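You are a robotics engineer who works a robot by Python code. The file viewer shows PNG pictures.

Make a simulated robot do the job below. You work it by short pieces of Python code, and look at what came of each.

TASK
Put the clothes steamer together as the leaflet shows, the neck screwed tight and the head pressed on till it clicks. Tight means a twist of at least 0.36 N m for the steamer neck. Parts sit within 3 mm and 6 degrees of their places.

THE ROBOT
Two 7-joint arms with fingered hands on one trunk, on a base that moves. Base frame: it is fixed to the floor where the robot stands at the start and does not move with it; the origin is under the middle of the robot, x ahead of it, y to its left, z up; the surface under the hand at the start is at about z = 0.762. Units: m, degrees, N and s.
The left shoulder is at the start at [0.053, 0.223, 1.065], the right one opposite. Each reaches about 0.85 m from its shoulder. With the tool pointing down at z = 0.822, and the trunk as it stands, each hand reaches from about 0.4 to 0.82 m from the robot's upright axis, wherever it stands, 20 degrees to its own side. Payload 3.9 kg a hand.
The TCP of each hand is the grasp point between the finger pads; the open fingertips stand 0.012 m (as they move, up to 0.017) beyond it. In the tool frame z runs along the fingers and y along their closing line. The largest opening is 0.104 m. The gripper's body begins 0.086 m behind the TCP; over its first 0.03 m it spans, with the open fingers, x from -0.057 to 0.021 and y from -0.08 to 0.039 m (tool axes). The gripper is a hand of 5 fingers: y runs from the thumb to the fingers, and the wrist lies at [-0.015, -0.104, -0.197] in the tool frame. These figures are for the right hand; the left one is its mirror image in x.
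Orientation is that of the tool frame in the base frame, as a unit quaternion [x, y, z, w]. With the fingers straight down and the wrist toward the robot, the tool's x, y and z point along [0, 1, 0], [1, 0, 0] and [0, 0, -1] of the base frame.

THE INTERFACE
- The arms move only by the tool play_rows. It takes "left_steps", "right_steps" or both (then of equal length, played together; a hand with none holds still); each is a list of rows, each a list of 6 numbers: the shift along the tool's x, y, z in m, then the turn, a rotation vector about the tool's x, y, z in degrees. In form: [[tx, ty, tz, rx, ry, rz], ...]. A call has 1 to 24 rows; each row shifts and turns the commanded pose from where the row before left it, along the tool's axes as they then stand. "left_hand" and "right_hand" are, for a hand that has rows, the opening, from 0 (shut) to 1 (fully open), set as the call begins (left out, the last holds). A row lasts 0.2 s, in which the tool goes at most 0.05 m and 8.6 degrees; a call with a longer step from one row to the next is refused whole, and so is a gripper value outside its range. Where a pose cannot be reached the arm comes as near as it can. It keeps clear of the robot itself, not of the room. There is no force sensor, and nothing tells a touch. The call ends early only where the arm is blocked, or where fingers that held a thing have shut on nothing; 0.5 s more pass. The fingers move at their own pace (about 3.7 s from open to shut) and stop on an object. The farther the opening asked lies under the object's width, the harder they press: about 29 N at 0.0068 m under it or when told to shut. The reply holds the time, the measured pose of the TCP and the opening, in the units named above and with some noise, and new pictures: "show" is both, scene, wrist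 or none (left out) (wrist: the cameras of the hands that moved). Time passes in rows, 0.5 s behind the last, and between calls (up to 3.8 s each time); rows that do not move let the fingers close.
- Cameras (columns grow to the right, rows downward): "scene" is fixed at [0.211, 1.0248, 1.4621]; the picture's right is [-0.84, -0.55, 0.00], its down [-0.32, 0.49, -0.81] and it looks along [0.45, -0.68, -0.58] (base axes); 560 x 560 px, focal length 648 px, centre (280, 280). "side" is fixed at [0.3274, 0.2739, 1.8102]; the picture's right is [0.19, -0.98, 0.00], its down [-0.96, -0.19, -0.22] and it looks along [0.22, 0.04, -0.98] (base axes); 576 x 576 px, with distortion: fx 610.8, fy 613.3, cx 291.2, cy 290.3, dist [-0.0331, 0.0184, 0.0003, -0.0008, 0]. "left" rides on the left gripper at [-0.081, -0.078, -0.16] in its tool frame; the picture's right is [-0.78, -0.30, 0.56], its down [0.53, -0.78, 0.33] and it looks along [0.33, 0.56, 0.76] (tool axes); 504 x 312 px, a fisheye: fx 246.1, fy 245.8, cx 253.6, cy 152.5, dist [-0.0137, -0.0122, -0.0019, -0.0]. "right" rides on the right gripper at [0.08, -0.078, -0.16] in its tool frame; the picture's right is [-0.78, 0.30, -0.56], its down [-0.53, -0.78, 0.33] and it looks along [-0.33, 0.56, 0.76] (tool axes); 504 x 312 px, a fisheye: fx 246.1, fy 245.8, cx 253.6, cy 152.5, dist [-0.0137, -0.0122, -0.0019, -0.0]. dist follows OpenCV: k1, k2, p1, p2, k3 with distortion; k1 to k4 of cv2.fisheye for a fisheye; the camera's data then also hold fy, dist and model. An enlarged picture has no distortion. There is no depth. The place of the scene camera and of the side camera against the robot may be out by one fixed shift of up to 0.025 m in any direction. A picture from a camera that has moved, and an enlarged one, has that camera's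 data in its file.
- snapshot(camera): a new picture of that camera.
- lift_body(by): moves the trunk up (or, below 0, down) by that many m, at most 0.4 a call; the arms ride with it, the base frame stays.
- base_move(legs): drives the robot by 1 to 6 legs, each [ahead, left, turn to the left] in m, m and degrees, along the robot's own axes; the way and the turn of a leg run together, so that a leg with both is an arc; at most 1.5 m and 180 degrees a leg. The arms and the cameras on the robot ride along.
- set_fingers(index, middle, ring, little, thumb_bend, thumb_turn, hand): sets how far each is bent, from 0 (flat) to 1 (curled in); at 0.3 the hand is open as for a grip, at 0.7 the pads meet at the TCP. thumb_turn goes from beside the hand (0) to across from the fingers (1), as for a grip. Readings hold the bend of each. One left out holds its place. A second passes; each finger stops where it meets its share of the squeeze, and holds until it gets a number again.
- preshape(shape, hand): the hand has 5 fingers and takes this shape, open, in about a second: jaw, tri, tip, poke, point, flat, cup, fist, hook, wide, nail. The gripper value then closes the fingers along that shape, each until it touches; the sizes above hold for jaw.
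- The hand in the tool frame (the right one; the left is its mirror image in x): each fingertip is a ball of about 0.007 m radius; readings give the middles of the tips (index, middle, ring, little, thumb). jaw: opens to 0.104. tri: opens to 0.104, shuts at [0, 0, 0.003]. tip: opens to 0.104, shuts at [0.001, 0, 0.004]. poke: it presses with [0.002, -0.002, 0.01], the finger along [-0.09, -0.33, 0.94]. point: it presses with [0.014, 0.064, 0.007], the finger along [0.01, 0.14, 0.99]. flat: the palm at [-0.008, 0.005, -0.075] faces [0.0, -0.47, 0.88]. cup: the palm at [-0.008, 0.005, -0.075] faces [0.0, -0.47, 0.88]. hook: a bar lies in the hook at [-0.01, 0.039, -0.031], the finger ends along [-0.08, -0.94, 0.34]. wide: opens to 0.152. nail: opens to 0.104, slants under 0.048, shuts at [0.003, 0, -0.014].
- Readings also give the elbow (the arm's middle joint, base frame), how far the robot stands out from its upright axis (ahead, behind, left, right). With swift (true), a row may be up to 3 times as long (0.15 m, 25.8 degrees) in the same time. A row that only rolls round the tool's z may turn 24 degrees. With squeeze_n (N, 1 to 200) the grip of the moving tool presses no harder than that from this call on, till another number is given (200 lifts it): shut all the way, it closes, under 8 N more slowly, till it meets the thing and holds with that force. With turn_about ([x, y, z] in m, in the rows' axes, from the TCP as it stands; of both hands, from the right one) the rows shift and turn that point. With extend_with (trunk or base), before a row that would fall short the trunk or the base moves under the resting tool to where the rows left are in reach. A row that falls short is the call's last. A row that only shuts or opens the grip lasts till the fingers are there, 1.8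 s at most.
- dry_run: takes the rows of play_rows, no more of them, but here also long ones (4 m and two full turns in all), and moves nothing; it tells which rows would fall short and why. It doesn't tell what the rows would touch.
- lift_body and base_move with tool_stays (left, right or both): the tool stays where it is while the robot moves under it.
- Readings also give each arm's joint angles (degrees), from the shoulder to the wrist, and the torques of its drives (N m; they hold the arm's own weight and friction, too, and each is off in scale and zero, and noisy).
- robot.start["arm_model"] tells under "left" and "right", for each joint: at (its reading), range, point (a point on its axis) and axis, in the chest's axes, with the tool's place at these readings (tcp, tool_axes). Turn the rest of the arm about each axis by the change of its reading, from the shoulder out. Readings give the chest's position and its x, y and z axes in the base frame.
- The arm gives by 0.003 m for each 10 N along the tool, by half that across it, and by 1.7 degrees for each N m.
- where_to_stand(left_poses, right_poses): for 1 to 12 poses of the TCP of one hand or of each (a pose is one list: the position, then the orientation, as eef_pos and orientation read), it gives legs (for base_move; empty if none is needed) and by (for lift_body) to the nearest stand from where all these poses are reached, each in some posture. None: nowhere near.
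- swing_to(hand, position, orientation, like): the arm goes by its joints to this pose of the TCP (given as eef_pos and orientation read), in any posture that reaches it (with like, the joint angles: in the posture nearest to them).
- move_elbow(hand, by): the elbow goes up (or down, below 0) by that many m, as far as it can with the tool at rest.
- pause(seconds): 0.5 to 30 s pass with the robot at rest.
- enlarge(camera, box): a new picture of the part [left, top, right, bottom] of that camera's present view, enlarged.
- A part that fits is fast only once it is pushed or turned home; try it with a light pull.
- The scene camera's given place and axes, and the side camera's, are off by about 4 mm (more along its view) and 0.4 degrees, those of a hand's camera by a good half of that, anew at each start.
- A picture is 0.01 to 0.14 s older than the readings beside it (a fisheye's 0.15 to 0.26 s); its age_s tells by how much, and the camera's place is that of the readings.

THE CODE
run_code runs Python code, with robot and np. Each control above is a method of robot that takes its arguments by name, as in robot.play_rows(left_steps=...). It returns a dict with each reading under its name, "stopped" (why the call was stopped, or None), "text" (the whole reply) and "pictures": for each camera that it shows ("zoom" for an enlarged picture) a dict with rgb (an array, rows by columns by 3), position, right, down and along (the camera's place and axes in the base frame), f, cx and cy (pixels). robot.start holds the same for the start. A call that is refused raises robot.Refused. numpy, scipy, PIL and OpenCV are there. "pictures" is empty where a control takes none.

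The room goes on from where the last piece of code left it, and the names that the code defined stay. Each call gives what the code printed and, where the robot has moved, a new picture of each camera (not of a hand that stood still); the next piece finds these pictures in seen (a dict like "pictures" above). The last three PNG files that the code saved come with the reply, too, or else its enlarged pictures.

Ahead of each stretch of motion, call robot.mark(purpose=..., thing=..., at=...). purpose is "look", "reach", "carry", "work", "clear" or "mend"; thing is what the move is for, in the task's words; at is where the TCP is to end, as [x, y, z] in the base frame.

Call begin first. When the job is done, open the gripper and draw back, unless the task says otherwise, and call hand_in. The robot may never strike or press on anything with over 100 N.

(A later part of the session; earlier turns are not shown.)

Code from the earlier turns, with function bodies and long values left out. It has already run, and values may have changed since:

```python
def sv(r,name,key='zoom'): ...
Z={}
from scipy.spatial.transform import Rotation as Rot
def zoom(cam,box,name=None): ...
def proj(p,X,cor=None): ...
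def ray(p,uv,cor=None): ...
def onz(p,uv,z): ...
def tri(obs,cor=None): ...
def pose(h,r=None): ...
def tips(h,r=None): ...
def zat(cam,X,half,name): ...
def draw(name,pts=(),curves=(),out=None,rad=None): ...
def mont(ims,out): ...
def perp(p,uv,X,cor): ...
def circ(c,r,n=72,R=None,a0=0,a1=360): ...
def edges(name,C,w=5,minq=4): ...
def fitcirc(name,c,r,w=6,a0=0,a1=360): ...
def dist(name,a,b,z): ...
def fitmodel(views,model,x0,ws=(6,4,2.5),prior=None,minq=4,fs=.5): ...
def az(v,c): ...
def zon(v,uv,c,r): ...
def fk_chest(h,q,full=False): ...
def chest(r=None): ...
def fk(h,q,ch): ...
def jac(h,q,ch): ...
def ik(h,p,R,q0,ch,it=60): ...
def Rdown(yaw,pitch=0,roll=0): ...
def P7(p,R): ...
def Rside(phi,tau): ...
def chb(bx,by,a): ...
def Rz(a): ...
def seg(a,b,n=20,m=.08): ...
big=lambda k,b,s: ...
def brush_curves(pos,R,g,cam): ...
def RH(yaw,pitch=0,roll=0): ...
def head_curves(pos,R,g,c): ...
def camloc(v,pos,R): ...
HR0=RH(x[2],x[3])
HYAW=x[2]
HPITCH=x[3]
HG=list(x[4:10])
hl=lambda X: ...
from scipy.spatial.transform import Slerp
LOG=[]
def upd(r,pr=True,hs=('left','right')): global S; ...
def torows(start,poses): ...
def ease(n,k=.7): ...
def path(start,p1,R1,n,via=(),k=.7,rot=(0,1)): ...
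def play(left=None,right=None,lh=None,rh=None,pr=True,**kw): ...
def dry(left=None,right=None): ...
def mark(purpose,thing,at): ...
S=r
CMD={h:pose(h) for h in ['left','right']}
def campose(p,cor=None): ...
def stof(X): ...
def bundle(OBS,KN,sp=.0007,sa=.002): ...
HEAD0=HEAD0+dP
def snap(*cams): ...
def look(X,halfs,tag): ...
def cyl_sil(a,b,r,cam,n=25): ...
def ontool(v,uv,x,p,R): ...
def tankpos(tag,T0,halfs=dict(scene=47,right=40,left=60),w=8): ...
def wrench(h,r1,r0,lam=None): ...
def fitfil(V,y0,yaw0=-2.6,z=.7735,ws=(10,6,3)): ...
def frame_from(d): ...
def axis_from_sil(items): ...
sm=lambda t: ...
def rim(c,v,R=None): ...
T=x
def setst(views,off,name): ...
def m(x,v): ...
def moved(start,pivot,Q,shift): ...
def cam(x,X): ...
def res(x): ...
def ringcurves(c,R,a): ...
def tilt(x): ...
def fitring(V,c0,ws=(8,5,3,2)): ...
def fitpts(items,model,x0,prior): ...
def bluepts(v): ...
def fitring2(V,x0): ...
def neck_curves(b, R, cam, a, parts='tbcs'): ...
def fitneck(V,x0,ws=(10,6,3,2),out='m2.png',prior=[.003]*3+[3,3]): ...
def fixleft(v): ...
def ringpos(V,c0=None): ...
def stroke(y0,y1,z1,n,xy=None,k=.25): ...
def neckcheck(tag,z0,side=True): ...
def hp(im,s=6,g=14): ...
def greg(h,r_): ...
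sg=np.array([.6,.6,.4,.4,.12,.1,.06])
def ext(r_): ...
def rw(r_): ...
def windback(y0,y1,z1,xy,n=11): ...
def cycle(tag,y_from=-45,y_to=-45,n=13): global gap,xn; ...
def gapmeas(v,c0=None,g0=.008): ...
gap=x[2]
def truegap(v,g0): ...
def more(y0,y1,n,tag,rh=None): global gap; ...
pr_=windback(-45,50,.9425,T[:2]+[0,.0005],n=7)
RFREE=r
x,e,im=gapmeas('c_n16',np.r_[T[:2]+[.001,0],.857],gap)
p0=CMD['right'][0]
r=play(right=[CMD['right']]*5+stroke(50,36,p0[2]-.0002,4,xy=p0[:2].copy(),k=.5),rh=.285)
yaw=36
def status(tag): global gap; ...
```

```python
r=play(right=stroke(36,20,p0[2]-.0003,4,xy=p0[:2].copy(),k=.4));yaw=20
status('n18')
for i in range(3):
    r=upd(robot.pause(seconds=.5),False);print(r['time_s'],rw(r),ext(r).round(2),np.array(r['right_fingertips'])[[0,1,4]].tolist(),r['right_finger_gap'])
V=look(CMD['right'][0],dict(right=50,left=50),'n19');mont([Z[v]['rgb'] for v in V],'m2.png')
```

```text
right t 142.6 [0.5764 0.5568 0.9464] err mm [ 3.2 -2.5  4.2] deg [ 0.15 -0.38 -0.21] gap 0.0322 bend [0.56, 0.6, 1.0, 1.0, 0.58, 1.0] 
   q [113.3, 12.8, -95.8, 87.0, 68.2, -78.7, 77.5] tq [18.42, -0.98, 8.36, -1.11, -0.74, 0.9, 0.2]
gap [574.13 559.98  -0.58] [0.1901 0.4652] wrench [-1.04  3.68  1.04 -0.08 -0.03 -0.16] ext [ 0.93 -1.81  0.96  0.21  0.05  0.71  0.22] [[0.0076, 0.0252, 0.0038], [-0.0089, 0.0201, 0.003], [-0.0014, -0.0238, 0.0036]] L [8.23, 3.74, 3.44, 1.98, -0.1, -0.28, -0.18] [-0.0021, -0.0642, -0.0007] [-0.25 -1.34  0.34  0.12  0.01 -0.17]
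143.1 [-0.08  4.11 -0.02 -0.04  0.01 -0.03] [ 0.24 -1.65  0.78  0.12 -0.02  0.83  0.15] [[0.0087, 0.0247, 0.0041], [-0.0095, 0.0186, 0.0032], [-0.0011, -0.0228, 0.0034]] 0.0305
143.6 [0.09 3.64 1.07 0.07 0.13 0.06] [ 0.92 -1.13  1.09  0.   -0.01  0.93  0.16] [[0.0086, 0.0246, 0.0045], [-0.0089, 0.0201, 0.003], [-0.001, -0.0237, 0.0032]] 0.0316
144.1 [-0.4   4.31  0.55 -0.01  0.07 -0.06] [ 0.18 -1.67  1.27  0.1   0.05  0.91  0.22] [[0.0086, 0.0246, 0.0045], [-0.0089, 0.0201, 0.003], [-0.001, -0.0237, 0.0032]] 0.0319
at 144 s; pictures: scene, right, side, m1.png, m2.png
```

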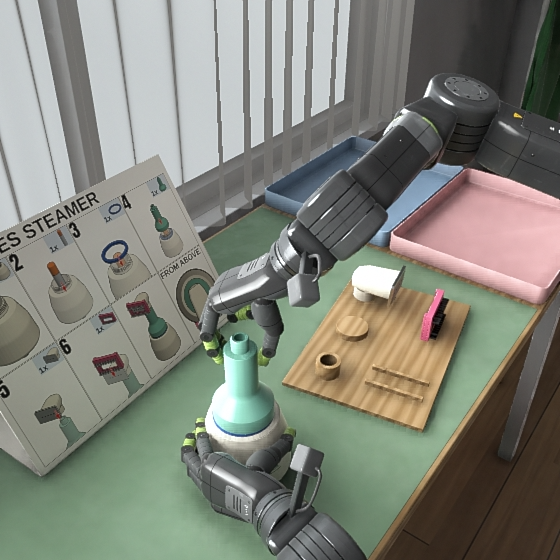

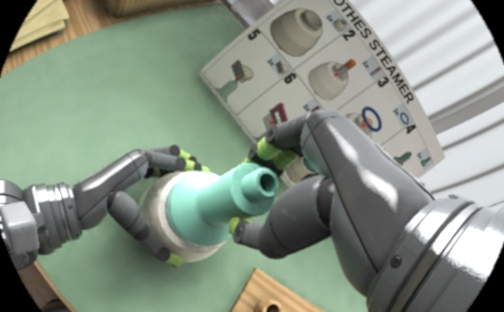

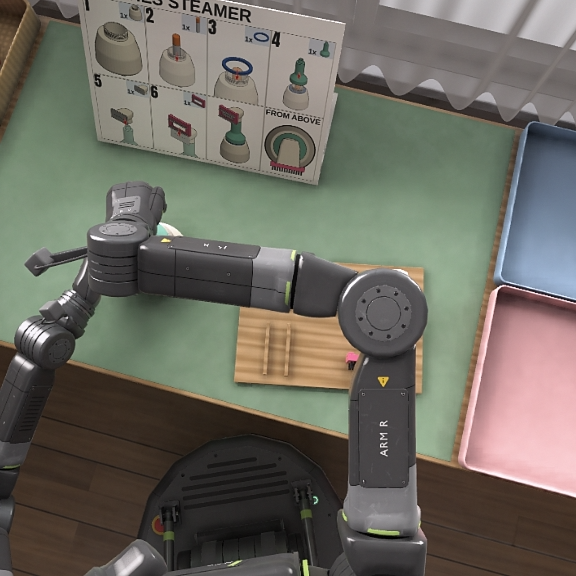

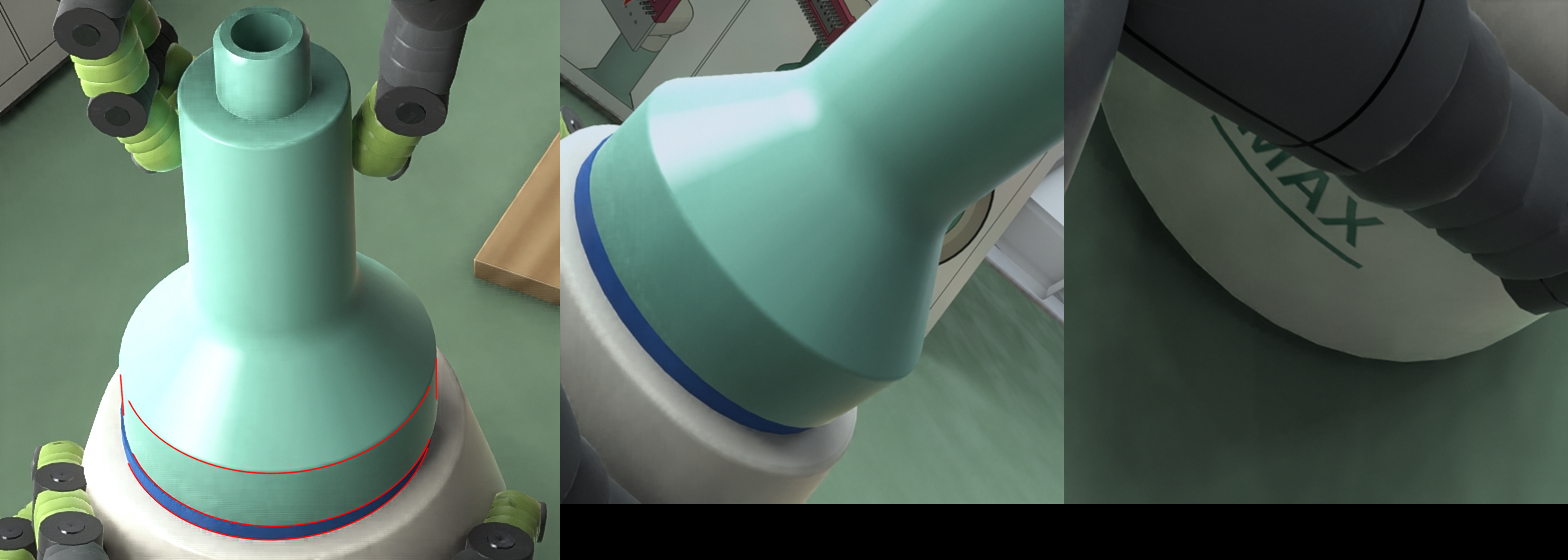

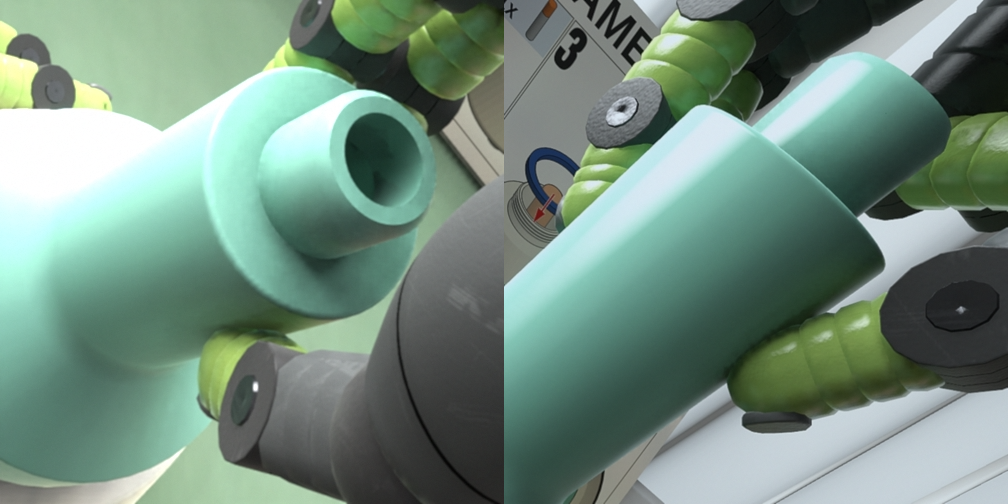

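```python
pr_=windback(20,75,.9425,T[:2]+[-.0005,.0015],n=5);mark('work','steamer neck',pr_[-1][0])
r=play(right=[pr_[0]]+pr_,rh=.5);RFREE=r;print(rw(r),ext(r).round(2),r['left_joint torques'])
look([T[0],T[1],.90],dict(scene=55),'n20');x,e,im=gapmeas('c_n20',np.r_[T[:2]+[.001,0],.857],gap);print('gap',(x*1000).round(2))
p0=CMD['right'][0]
r=play(right=[CMD['right']]*4+[(p0,Rdown(75-a)) for a in (6,18,32,46,60)],rh=.285,show='wrist');yaw=15
status('n21')
r=upd(robot.pause(seconds=.5),False);print(r['time_s'],rw(r),ext(r).round(2),np.array(r['right_fingertips'])[[0,1,4]].tolist(),r['right_finger_gap'])
```

```text
right t 146.9 [0.5745 0.5575 0.9443] err mm [ 1.8 -2.8  1.8] deg [ 0.01  0.11 -0.06] gap 0.0521 bend [0.5, 0.5, 0.95, 0.96, 0.5, 1.0] 
   q [104.9, 20.7, -85.8, 80.6, 91.2, -60.4, 6.2] tq [18.69, -0.42, 8.37, -0.88, -0.08, 0.76, 0.0]
[ 0.51  0.28  1.   -0.21  0.14  0.02] [ 0.42 -0.55  0.33 -0.65  0.04 -0.09  0.02] [8.83, 3.29, 4.4, 1.24, -0.26, -0.15, -0.03]
gap [573.36 558.91  -0.57]
right t 150.0 [0.5776 0.5539 0.9462] err mm [ 4.9 -6.4  3.7] deg [ 0.06 -0.48 -0.46] gap 0.0306 bend [0.58, 0.61, 1.0, 1.0, 0.58, 1.0] 
   q [114.7, 11.2, -97.4, 85.8, 69.0, -80.8, 82.6] tq [18.13, -2.88, 8.63, -0.47, -0.37, 1.67, 0.28]
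gap [576.08 560.29  -4.15] [0.5214 0.8388] wrench [-2.65  7.25 -0.1  -0.07 -0.02 -0.11] ext [ 0.66 -3.88  1.39  1.02  0.44  1.55  0.3 ] [[0.008, 0.0227, 0.0043], [-0.0089, 0.0198, 0.0036], [-0.0028, -0.0187, 0.0019]] L [7.58, 2.26, 1.99, 2.24, -0.21, -0.89, -0.33] [-0.0034, -0.0648, -0.0012] [-2.45 -4.04 -0.97  0.28  0.07  0.02]
150.5 [-1.29  6.17  0.28  0.02 -0.06 -0.11] [ 0.51 -2.62  1.49  0.63  0.07  1.34  0.32] [[0.0085, 0.0245, 0.0041], [-0.009, 0.0168, 0.0017], [-0.0011, -0.0212, 0.0026]] 0.0322
at 150 s; pictures: scene, right, side, m1.png
```

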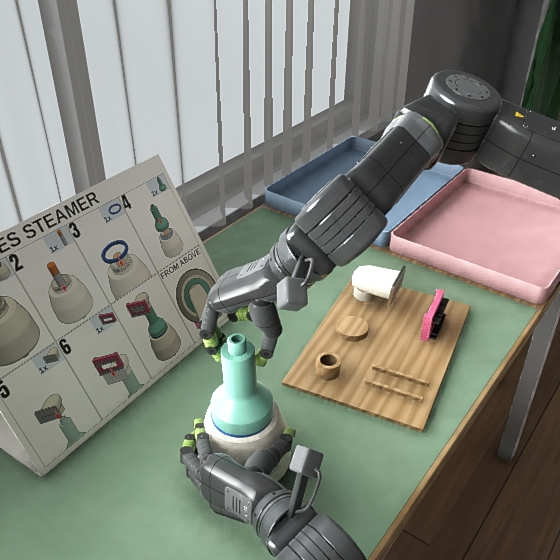

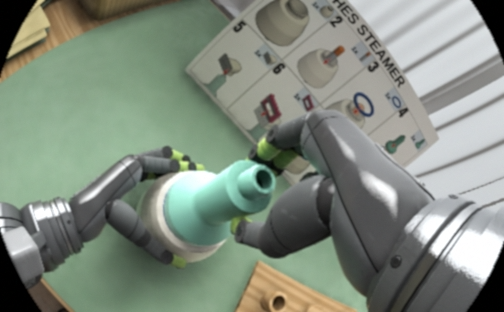

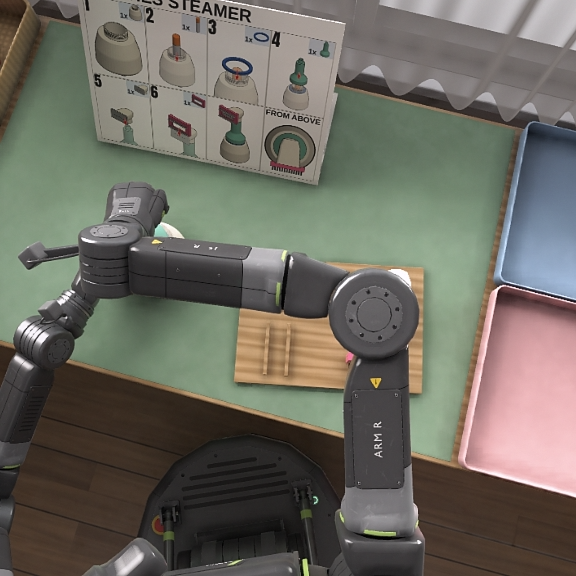

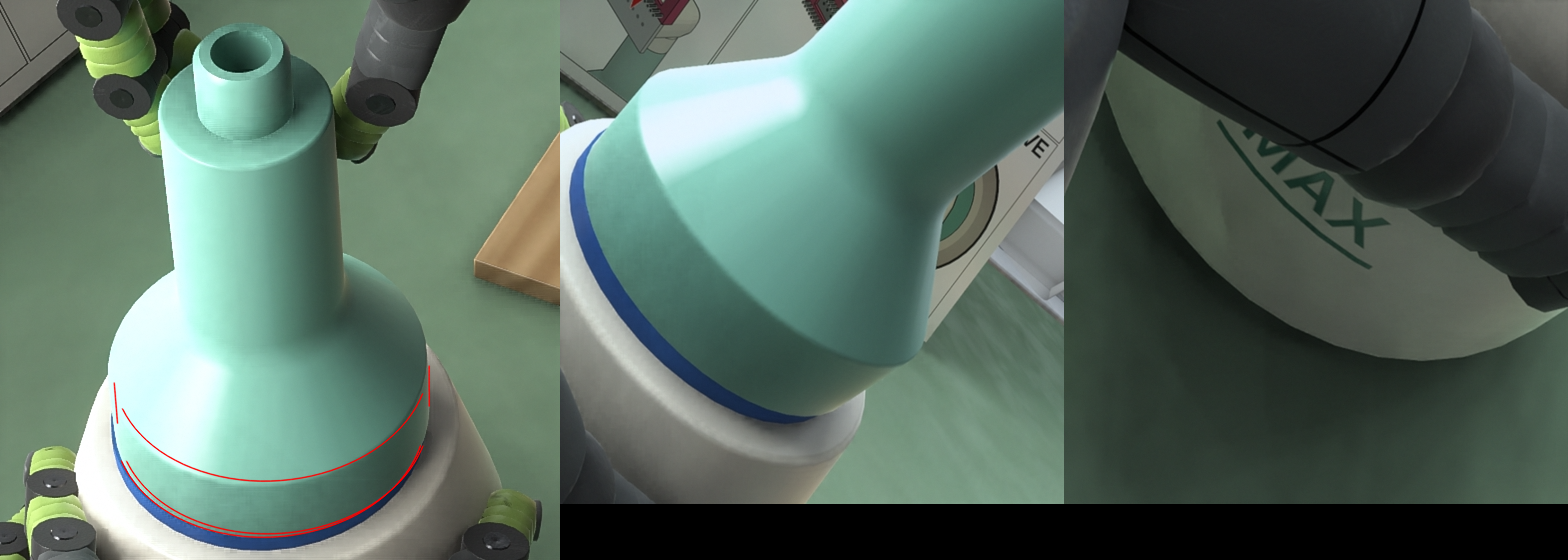

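```python
def Rt(yaw,t=34):return Rdown(yaw,0,t)
print(Rt(60).as_matrix())
p0=CMD['right'][0];pre=np.r_[T[:2],.903]-Rt(62).apply([0,0,.004])
sl=Slerp([0,1],Rot.concatenate([CMD['right'][1],Rt(62)]))
pr_=[CMD['right']]*3+[(np.r_[p0[:2]+(pre-p0)[:2]*a,p0[2]+(pre-p0)[2]*a**2.5],sl(a)) for a in ease(11,.6)]
print(np.linalg.norm(np.array(torows(CMD['right'],pr_))[:,3:],axis=1).max())
mark('work','steamer neck',np.r_[pre[:2],.869])
r=play(right=pr_,rh=.9);upd(r,hs=('left',));print(rw(r))
V=look([T[0],T[1],.91],dict(scene=60,side=48),'n22');xn,e=fitneck(V,[T[0],T[1],.8565,0,0],ws=(14,8,4,2));print('neck free',xn,e)
x,e,im=gapmeas('c_n22',np.r_[xn[:2],.857],-.0006);print('gap',(x*1000).round(2));gap=x[2]
```

```text
[[-0.718   0.5    -0.4843]
 [ 0.4145  0.866   0.2796]
 [ 0.5592  0.     -0.829 ]]
6.775123588843037
right t 155.2 [0.5757 0.5554 0.9085] err mm [ 0.5 -2.3  2.2] deg [ 0.37 -0.17  0.03] gap 0.0935 bend [0.34, 0.34, 0.95, 0.96, 0.33, 0.97] 
   q [89.4, 24.0, -74.5, 71.1, 107.4, -58.0, 8.3] tq [18.31, -0.38, 7.62, 1.17, 0.52, 0.72, -0.07]
left t 155.2 [0.5754 0.5673 0.8211] err mm [-0.8  2.   3.1] deg [ 0.27 -0.83  0.22] gap 0.1048 bend [0.33, 0.34, 0.33, 0.38, 0.38, 0.96] 
   q [31.7, 25.6, -30.7, 97.8, 54.8, -27.3, 59.8] tq [8.69, 3.61, 2.77, 1.33, -0.11, -0.37, -0.11]
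[ 0.79  0.58 -0.75  0.02  0.25  0.23]
neck free [ 0.5735  0.5596  0.8565  0.0892 -0.1411] [0.2679 0.5506]
gap [573.46 559.38  -0.56]
at 155 s; pictures: scene, right, side, m2.png
```

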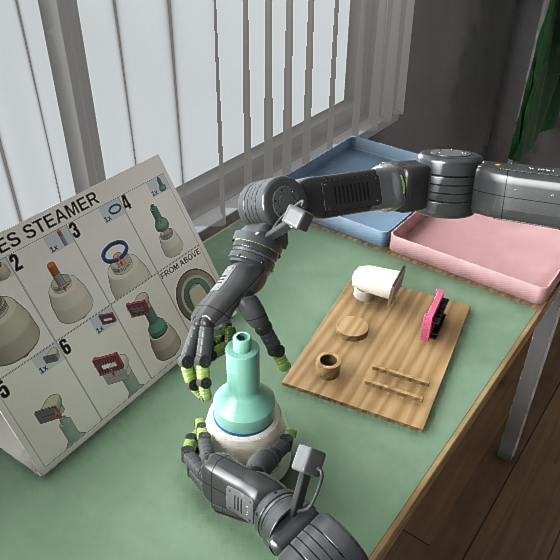

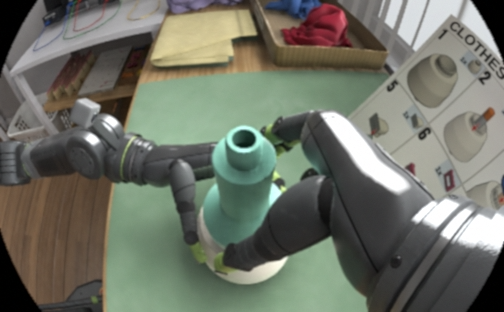

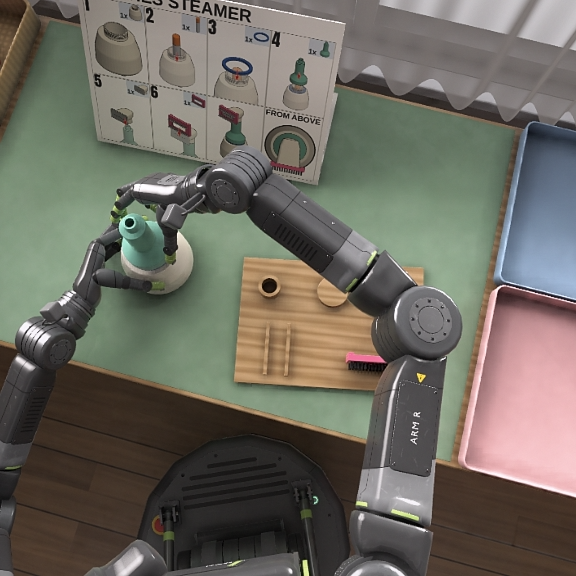

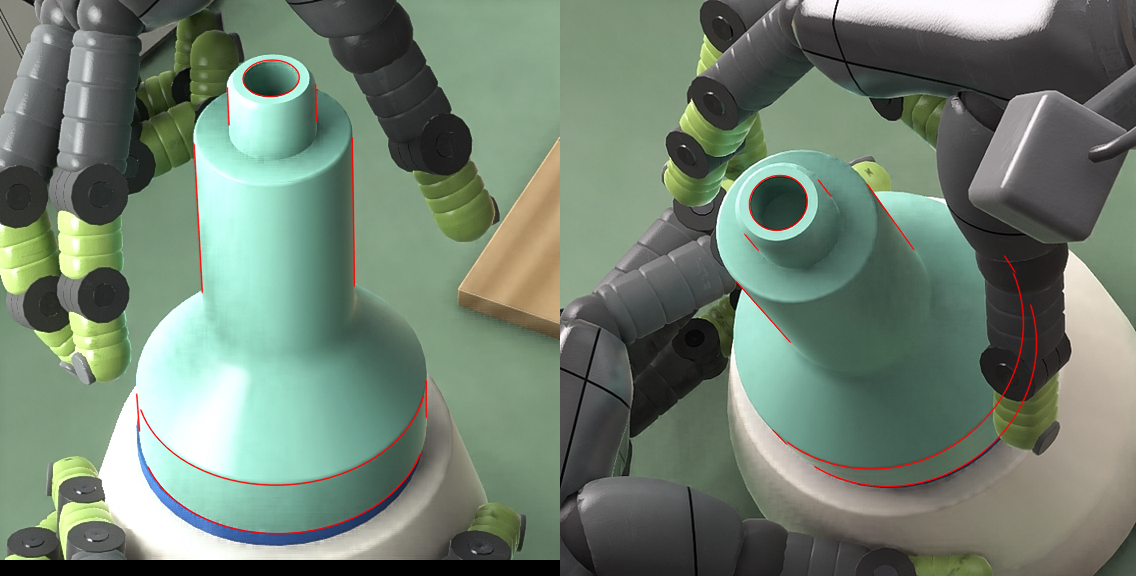

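```python
T[:2]=xn[:2]
th_=tri([('c_n22',(460,211)),('s_n22',(465,420))]);ix_=tri([('c_n22',(102,354)),('s_n22',(135,178))]);print(th_,ix_,tips('right')[[4,0]])
tc=CMD['right'][0]+CMD['right'][1].apply(np.array(S['right_fingertips'])[[4,0]])
bias=(np.array([th_[0],ix_[0]])-tc).mean(0);print('true minus commanded',bias)
bias=.5*bias+.5*(pose('right')[0]-CMD['right'][0])
CB=np.r_[T[:2],.8662]-bias
def collar(yaw):return (CB-Rt(yaw).apply([0,0,.0035]),Rt(yaw))
r=play(right=path(CMD['right'],*collar(62),6));print(tips('right')[[0,1,4]],rw(r));B=[r]
V=look([T[0],T[1],.87],dict(scene=47,side=48,left=75),'n23')
mont([draw(v,tips('right')[[0,1,4]],rad=.007) for v in V],'m1.png')
```

```text
(array([0.5497, 0.507 , 0.9059]), array([0.6034, 0.6034])) (array([0.5952, 0.6062, 0.9105]), array([0.0665, 0.0665])) [[0.5479 0.5077 0.9056]
 [0.5929 0.6067 0.9102]]
true minus commanded [ 0.0026 -0.0029  0.0025]
right t 156.8 [0.5745 0.5581 0.8684] err mm [ 0.9 -3.2  1.6] deg [ 0.27 -0.15  0.07] gap 0.0935 bend [0.34, 0.34, 0.95, 0.96, 0.33, 0.97] 
   q [85.4, 23.4, -74.8, 70.4, 105.7, -55.4, 6.1] tq [18.79, -0.18, 7.36, 1.62, 0.47, 0.73, -0.11]
[[0.5917 0.6094 0.87  ]
 [0.6041 0.6023 0.8604]
 [0.5467 0.5104 0.8656]] [ 0.75  0.45 -0.58  0.01  0.17  0.21]
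at 157 s; pictures: scene, right, side, m1.png
```

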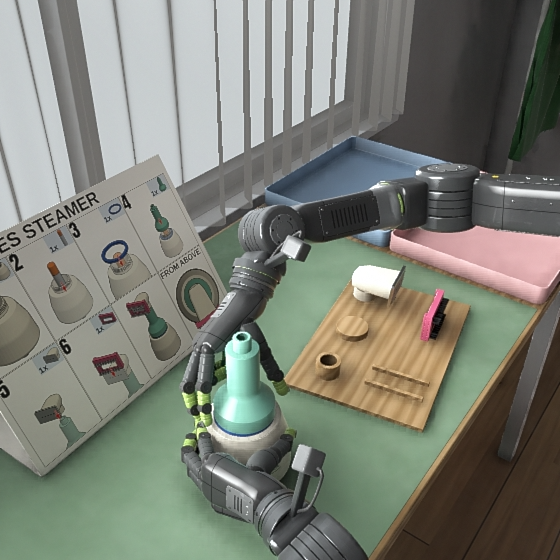

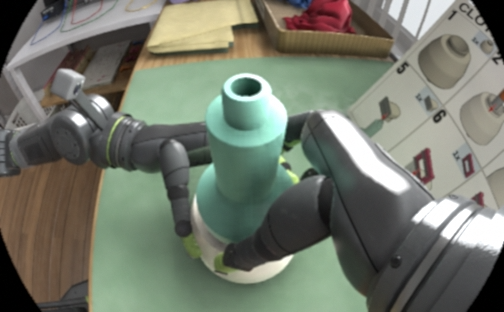

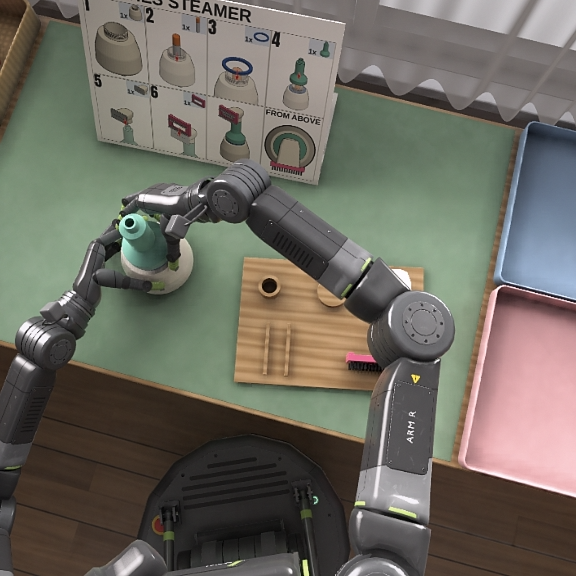

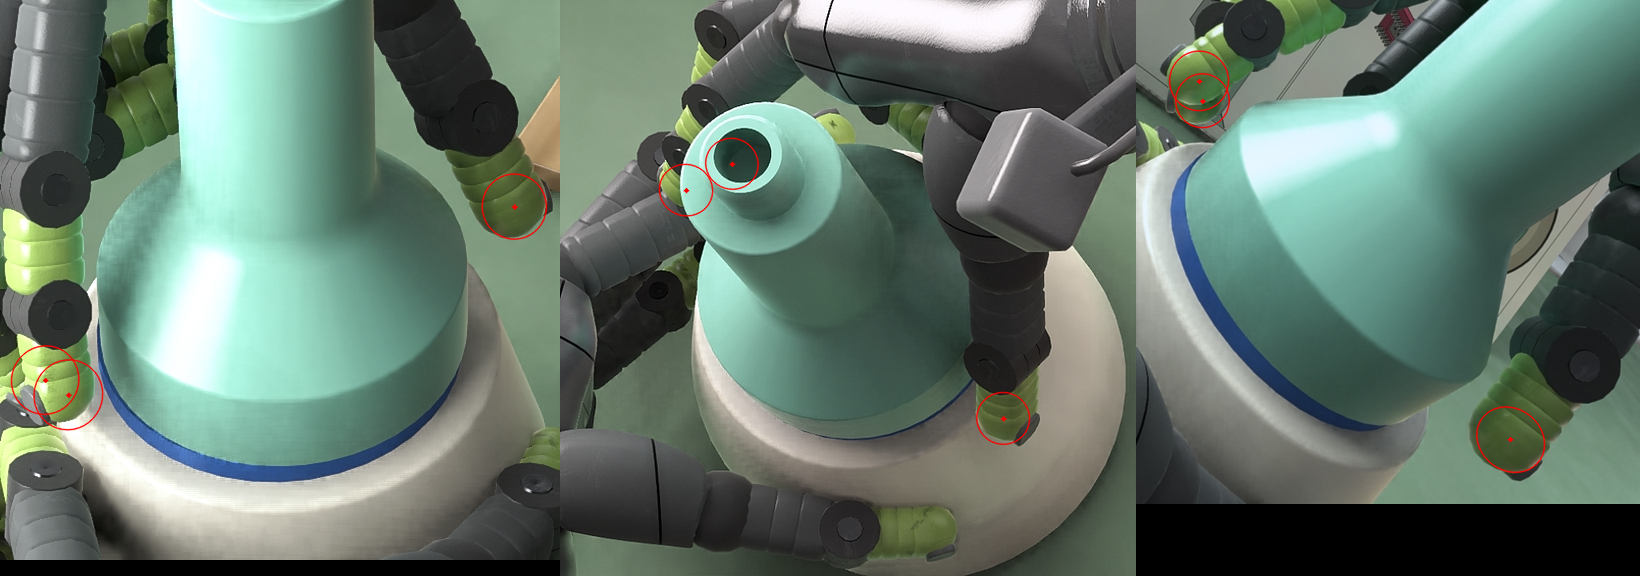

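```python
B=[U_ for U_ in (LOG[-2],LOG[-1])]
r=play(right=[CMD['right']],rh=.667);B.append(r);print(np.array(r['right_fingertips'])[[0,1,4]].tolist(),rw(r))
E0_=np.mean([ext(b) for b in B[:2]],0);RFREE=r
def rwd(r_):
    p,R,J,_=jac('right',r_['right_joint angles'],chest(r_));A=J.T/sg[:,None];pri=np.diag(1/np.array([20,20,40,.3,.3,3]))
    w=np.linalg.lstsq(np.vstack([A,pri]),np.r_[(ext(r_)-E0_)/sg,np.zeros(6)],rcond=None)[0]
    w[3:]+=np.cross(p-np.r_[T[:2],p[2]],w[:3]);return w.round(2)
print('gripped',rwd(r))
r=play(right=[collar(62-2*i) for i in range(1,7)]);yaw=50
print('TWIST',rwd(r),(ext(r)-E0_).round(2));status('n24')
```

```text
right t 158.4 [0.5745 0.5578 0.8681] err mm [ 0.9 -3.5  1.3] deg [ 0.34 -0.17 -0.07] gap 0.072 bend [0.43, 0.43, 0.98, 0.99, 0.43, 0.99] 
   q [85.4, 23.3, -74.8, 70.3, 105.7, -55.6, 6.0] tq [19.52, -0.69, 7.72, 1.97, 0.61, 0.79, 0.05]
[[0.0091, 0.0415, 0.0043], [-0.0075, 0.0415, 0.0038], [0.0002, -0.0428, 0.0043]] [-0.21  0.76  0.68 -0.13  0.1  -0.  ]
gripped [-1.02  0.19  1.39 -0.15 -0.12 -0.23]
right t 160.1 [0.5741 0.5578 0.869 ] err mm [ 0.7 -3.1  2.2] deg [ 0.12 -0.02  1.24] gap 0.0709 bend [0.42, 0.43, 1.0, 1.0, 0.43, 1.0] 
   q [88.2, 27.9, -80.8, 80.4, 97.1, -46.4, 25.5] tq [17.67, 0.25, 8.65, 2.03, 0.64, 1.17, 0.44]
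TWIST [-3.48 -1.1   1.42  0.24 -0.21 -0.97] [-0.18  0.43  0.71  1.    0.4   0.3   0.53]
gap [573.22 559.14  -0.55] [0.1883 0.4408] wrench [-2.37 -0.31  0.67  0.22  0.05 -0.67] ext [-0.56  0.12  0.48  0.55  0.49  0.23  0.52] [[0.0086, 0.0424, 0.004], [-0.0092, 0.0417, 0.0046], [-0.0043, -0.0429, 0.0027]] L [8.27, 4.07, 2.97, 1.86, -0.07, -0.31, -0.06] [-0.0008, -0.0651, -0.0007] [-0.99  0.72 -0.2  -0.14 -0.1  -0.11]
at 160 s; pictures: scene, right, side, m1.png
```

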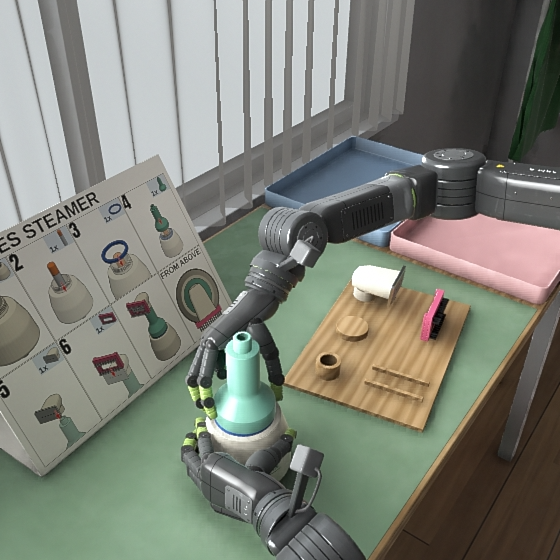

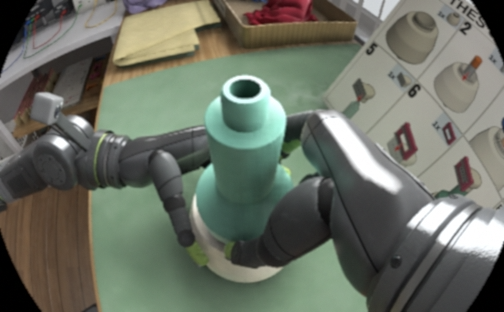

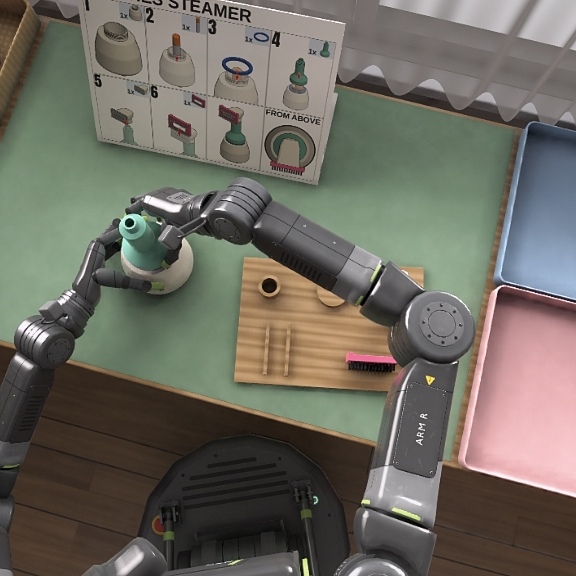

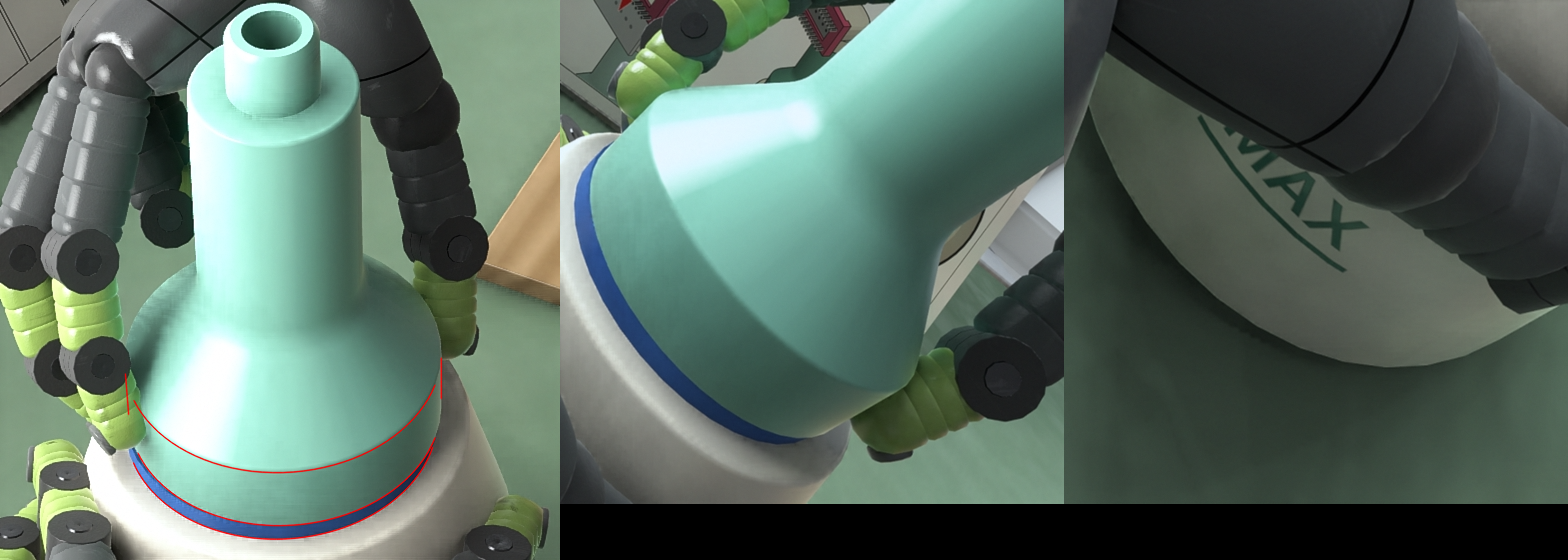

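```python
RHG=HR0*Rdown(85);HGP=HEAD0+HR0.apply([-.022,0,.0425]);GH=HGP-RHG.apply([0,0,.0035]);preH=GH+[0,0,.035]
p0,R0=CMD['right']
mark('reach','head',GH)
pr_=[(p0,R0)]*3+path(CMD['right'],preH,RHG,19,via=[p0+[.015,-.012,.045],p0+[.07,-.07,.06],[.61,.3,.94],preH+[0,0,.08]],k=.9,rot=(.2,.9))
print([p.round(3).tolist() for p,R in pr_])
r=play(right=pr_,rh=.86);RFREE=r
V=look(HGP,dict(scene=47,right=55,side=48),'h1')
def fithead(V,x0,ws=(10,6,3,2),prior=[.003]*3+[3,3,3],out='m2.png',sock=True):
    x0=np.array(x0,float);CL={v:camloc(v,x0[:3],RH(*x0[3:])) for v in V}
    def m(x,v):
        R=RH(*x[3:]);L=head_curves(x[:3],R,HG,CL[v]);c=CL[v]
        if sock and c[2]/np.hypot(c[0],c[1])<1.0:
            a=np.degrees(np.arctan2(c[1],c[0]));L.append(circ(x[:3],.02,30,R,a-75,a+25) if c[1]>0 else circ(x[:3],.02,30,R,a-25,a+75))
        return L
    x,e=fitmodel(V,m,x0,ws=ws,prior=prior);mont([draw(v,curves=m(x,v)) for v in V],out);return x,e
xh0=np.r_[HEAD0,HYAW,HPITCH,0];print(xh0)
print(fithead(V[:2],xh0))
V=look([T[0],T[1],.92],dict(scene=60,side=48),'n25');xn,e=fitneck(V,[T[0],T[1],.8565,0,0],out='m1.png');print('neck',xn,e,gapmeas('c_n25',np.r_[xn[:2],.857],-.0006)[0])
```

```text
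[[0.573, 0.561, 0.867], [0.573, 0.561, 0.867], [0.573, 0.561, 0.867], [0.575, 0.559, 0.872], [0.581, 0.554, 0.882], [0.588, 0.542, 0.893], [0.597, 0.523, 0.903], [0.603, 0.498, 0.91], [0.608, 0.469, 0.916], [0.611, 0.436, 0.921], [0.611, 0.402, 0.924], [0.61, 0.366, 0.925], [0.607, 0.33, 0.925], [0.604, 0.294, 0.923], [0.599, 0.26, 0.92], [0.595, 0.227, 0.914], [0.59, 0.198, 0.907], [0.586, 0.174, 0.896], [0.583, 0.156, 0.882], [0.581, 0.146, 0.868], [0.58, 0.143, 0.856], [0.58, 0.143, 0.85]]
right t 166.1 [0.581  0.1384 0.8513] err mm [ 0.6 -4.2  1.4] deg [ 0.12 -0.07 -0.12] gap 0.0882 bend [0.36, 0.36, 0.95, 0.96, 0.37, 0.98] 
   q [74.7, 82.1, -66.5, 100.8, 116.8, -66.3, -63.0] tq [9.37, 4.65, 7.29, 0.38, 0.5, 0.61, 0.0]
[ 0.6062  0.1463  0.771   7.9875 -5.1163  0.    ]
(array([ 0.6058,  0.1467,  0.7712,  7.7971, -5.0631,  0.1801]), array([0.2307, 0.4661]))
neck [ 0.5733  0.5594  0.8563  0.1192 -0.1318] [0.2312 0.5265] [ 0.5732  0.5592 -0.0005]
at 166 s; pictures: scene, right, side, m2.png, m1.png
```

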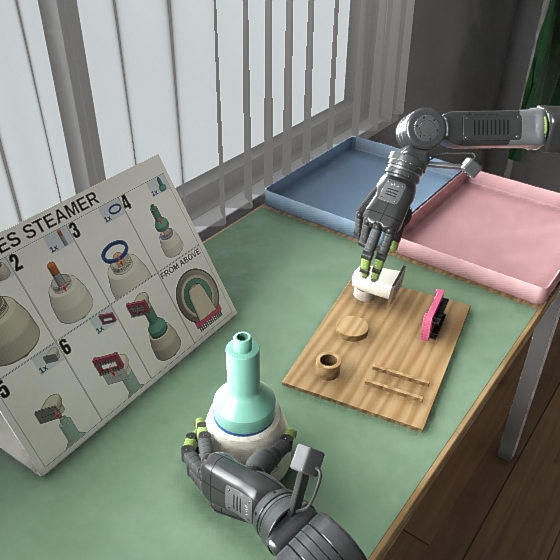

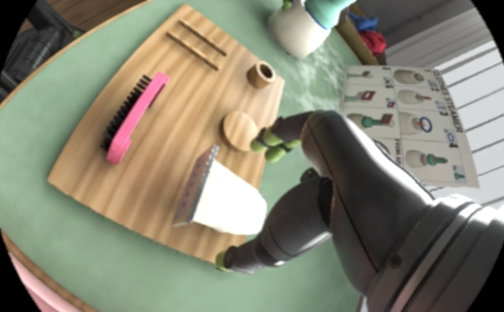

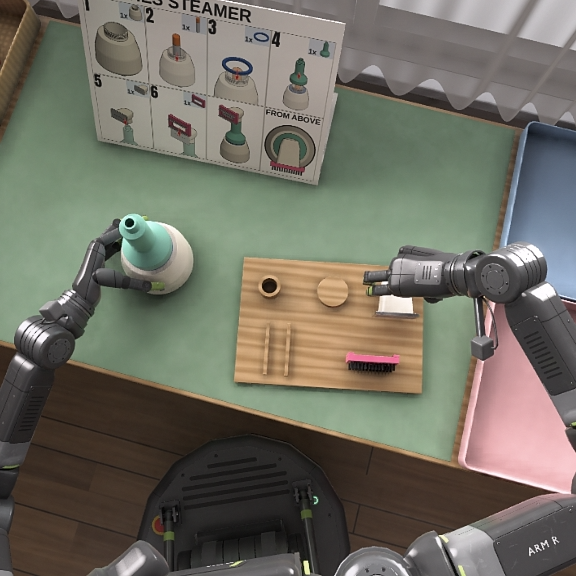

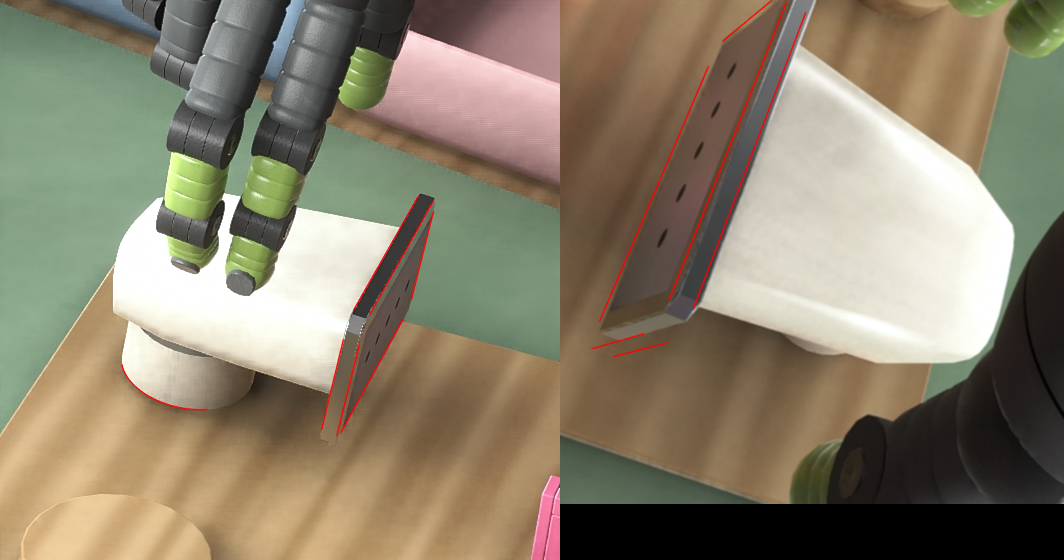

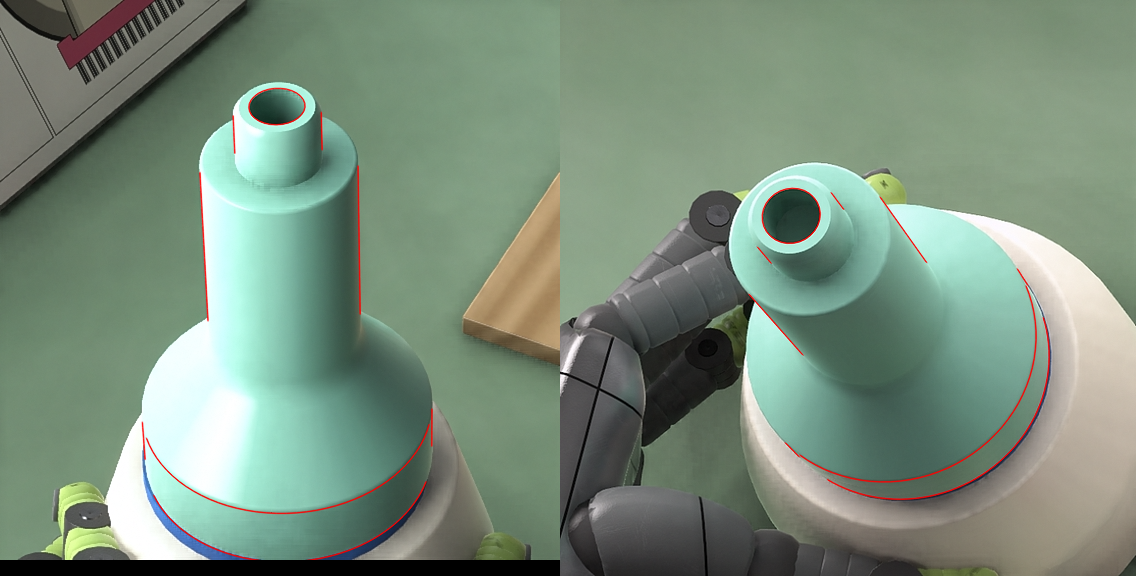

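```python
NB=xn[:3].copy();NTOP=NB+tilt(xn[3:]).apply([0,0,.123]);print(NTOP)
bias=pose('right')[0]-CMD['right'][0]
GHc=GH-bias*[.7,.9,1]
r=play(right=path(CMD['right'],GHc,RHG,5),rh=.70);print(HR0.inv().apply(tips('right')[[0,1,4]]-HEAD0))
err=pose('right')[0]-GH;print(err)
GHc=GHc-err*.7
r=play(right=[(GHc,RHG)]*5,rh=.485,squeeze_n=8);print(HR0.inv().apply(tips('right')[[0,1,4]]-HEAD0))
V=look(HGP,dict(scene=47,right=62),'h2')
print(fithead(V,xh0))
```

```text
[0.573  0.5592 0.9793]
right t 167.4 [0.5819 0.1459 0.815 ] err mm [ 1.9 -0.6  1.6] deg [ 0.12 -0.07 -0.12] gap 0.0745 bend [0.42, 0.42, 0.95, 0.96, 0.41, 0.99] 
   q [70.7, 80.9, -68.2, 100.3, 115.9, -61.4, -65.3] tq [9.18, 5.58, 7.83, 0.86, 0.5, 0.51, -0.01]
[[-0.0237  0.0461  0.0427]
 [-0.0072  0.0464  0.0422]
 [-0.0237 -0.0418  0.0427]]
[0.0015 0.0033 0.0001]
right t 168.9 [0.5812 0.1416 0.8166] err mm [ 2.3 -2.6  3.3] deg [ 0.12 -0.07 -0.12] gap 0.0506 bend [0.5, 0.5, 0.95, 0.97, 0.5, 1.0] 
   q [70.6, 81.3, -68.1, 100.3, 116.2, -61.4, -65.8] tq [9.2, 5.99, 7.84, 1.06, 0.4, 0.38, -0.03]
[[-0.0271  0.0329  0.044 ]
 [-0.0093  0.0314  0.0436]
 [-0.0247 -0.0353  0.0445]]
(array([ 0.6053,  0.1483,  0.7732,  8.9984, -5.5705,  1.9574]), array([0.4685, 0.8687]))
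at 169 s; pictures: scene, right, side, m2.png
```

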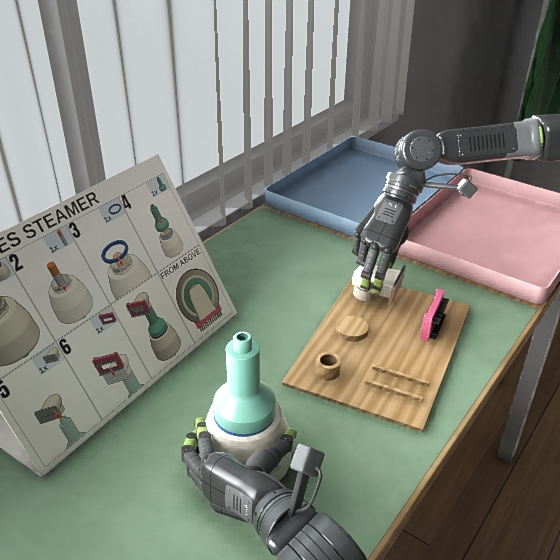

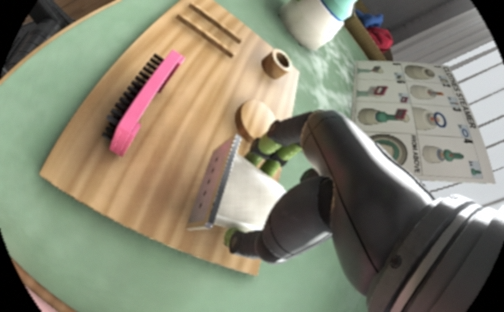

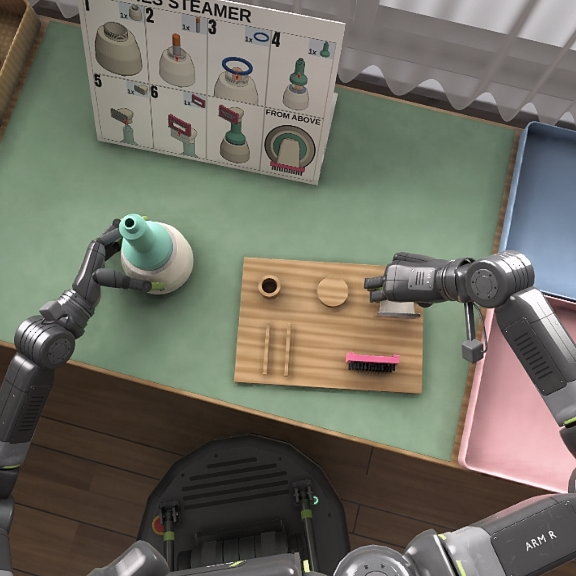

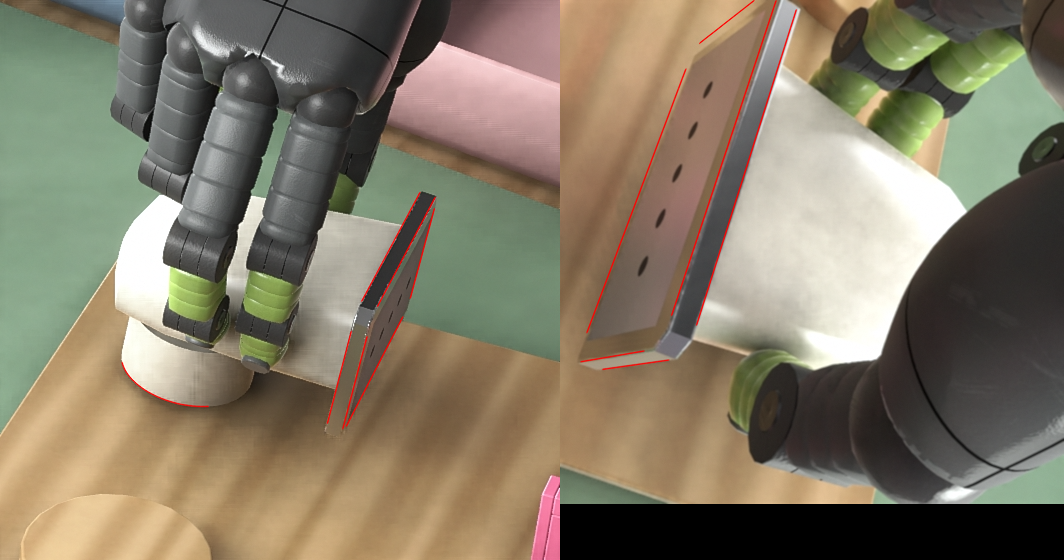

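```python
xh=np.r_[HEAD0+[0,0,.001],9.,-5.5,1.]
HY=-20.
def to_obj(start,pos,R,pos2,R2):
    Q=R2*R.inv();return (np.array(pos2)+Q.apply(start[0]-pos),Q*start[1])
fin=to_obj(CMD['right'],xh[:3],RH(*xh[3:]),NTOP-[0,0,.012],RH(HY))
mark('carry','head',fin[0])
tg=to_obj(CMD['right'],xh[:3],RH(*xh[3:]),xh[:3]+[0,0,.028],RH(9))
r=play(right=path(CMD['right'],*tg,4,k=.5,rot=(0,.6)));print(np.array(r['right_fingertips'])[[0,1,4]].tolist())
V=look(HGP+[0,0,.028],dict(scene=47,right=62),'h3')
xh,e=fithead(V,np.r_[xh[:3]+[0,0,.028],9,0,0],ws=(16,10,6,3,2));print(xh,e)
```

```text
right t 170.1 [0.5834 0.1428 0.8454] err mm [ 0.6 -2.8  1.7] deg [ 0.1  -0.01 -0.01] gap 0.0504 bend [0.5, 0.5, 0.95, 0.96, 0.51, 1.0] 
   q [77.7, 77.9, -69.6, 96.1, 116.6, -71.3, -60.6] tq [10.23, 4.71, 7.73, 1.12, 0.48, 0.38, 0.05]
[[0.0073, 0.0325, 0.0045], [-0.0089, 0.0335, 0.0041], [0.0008, -0.0332, 0.0028]]
[ 0.6063  0.1499  0.7969  8.089  -0.1987 -0.8998] [0.419  1.1814]
at 170 s; pictures: scene, right, side, m2.png
```

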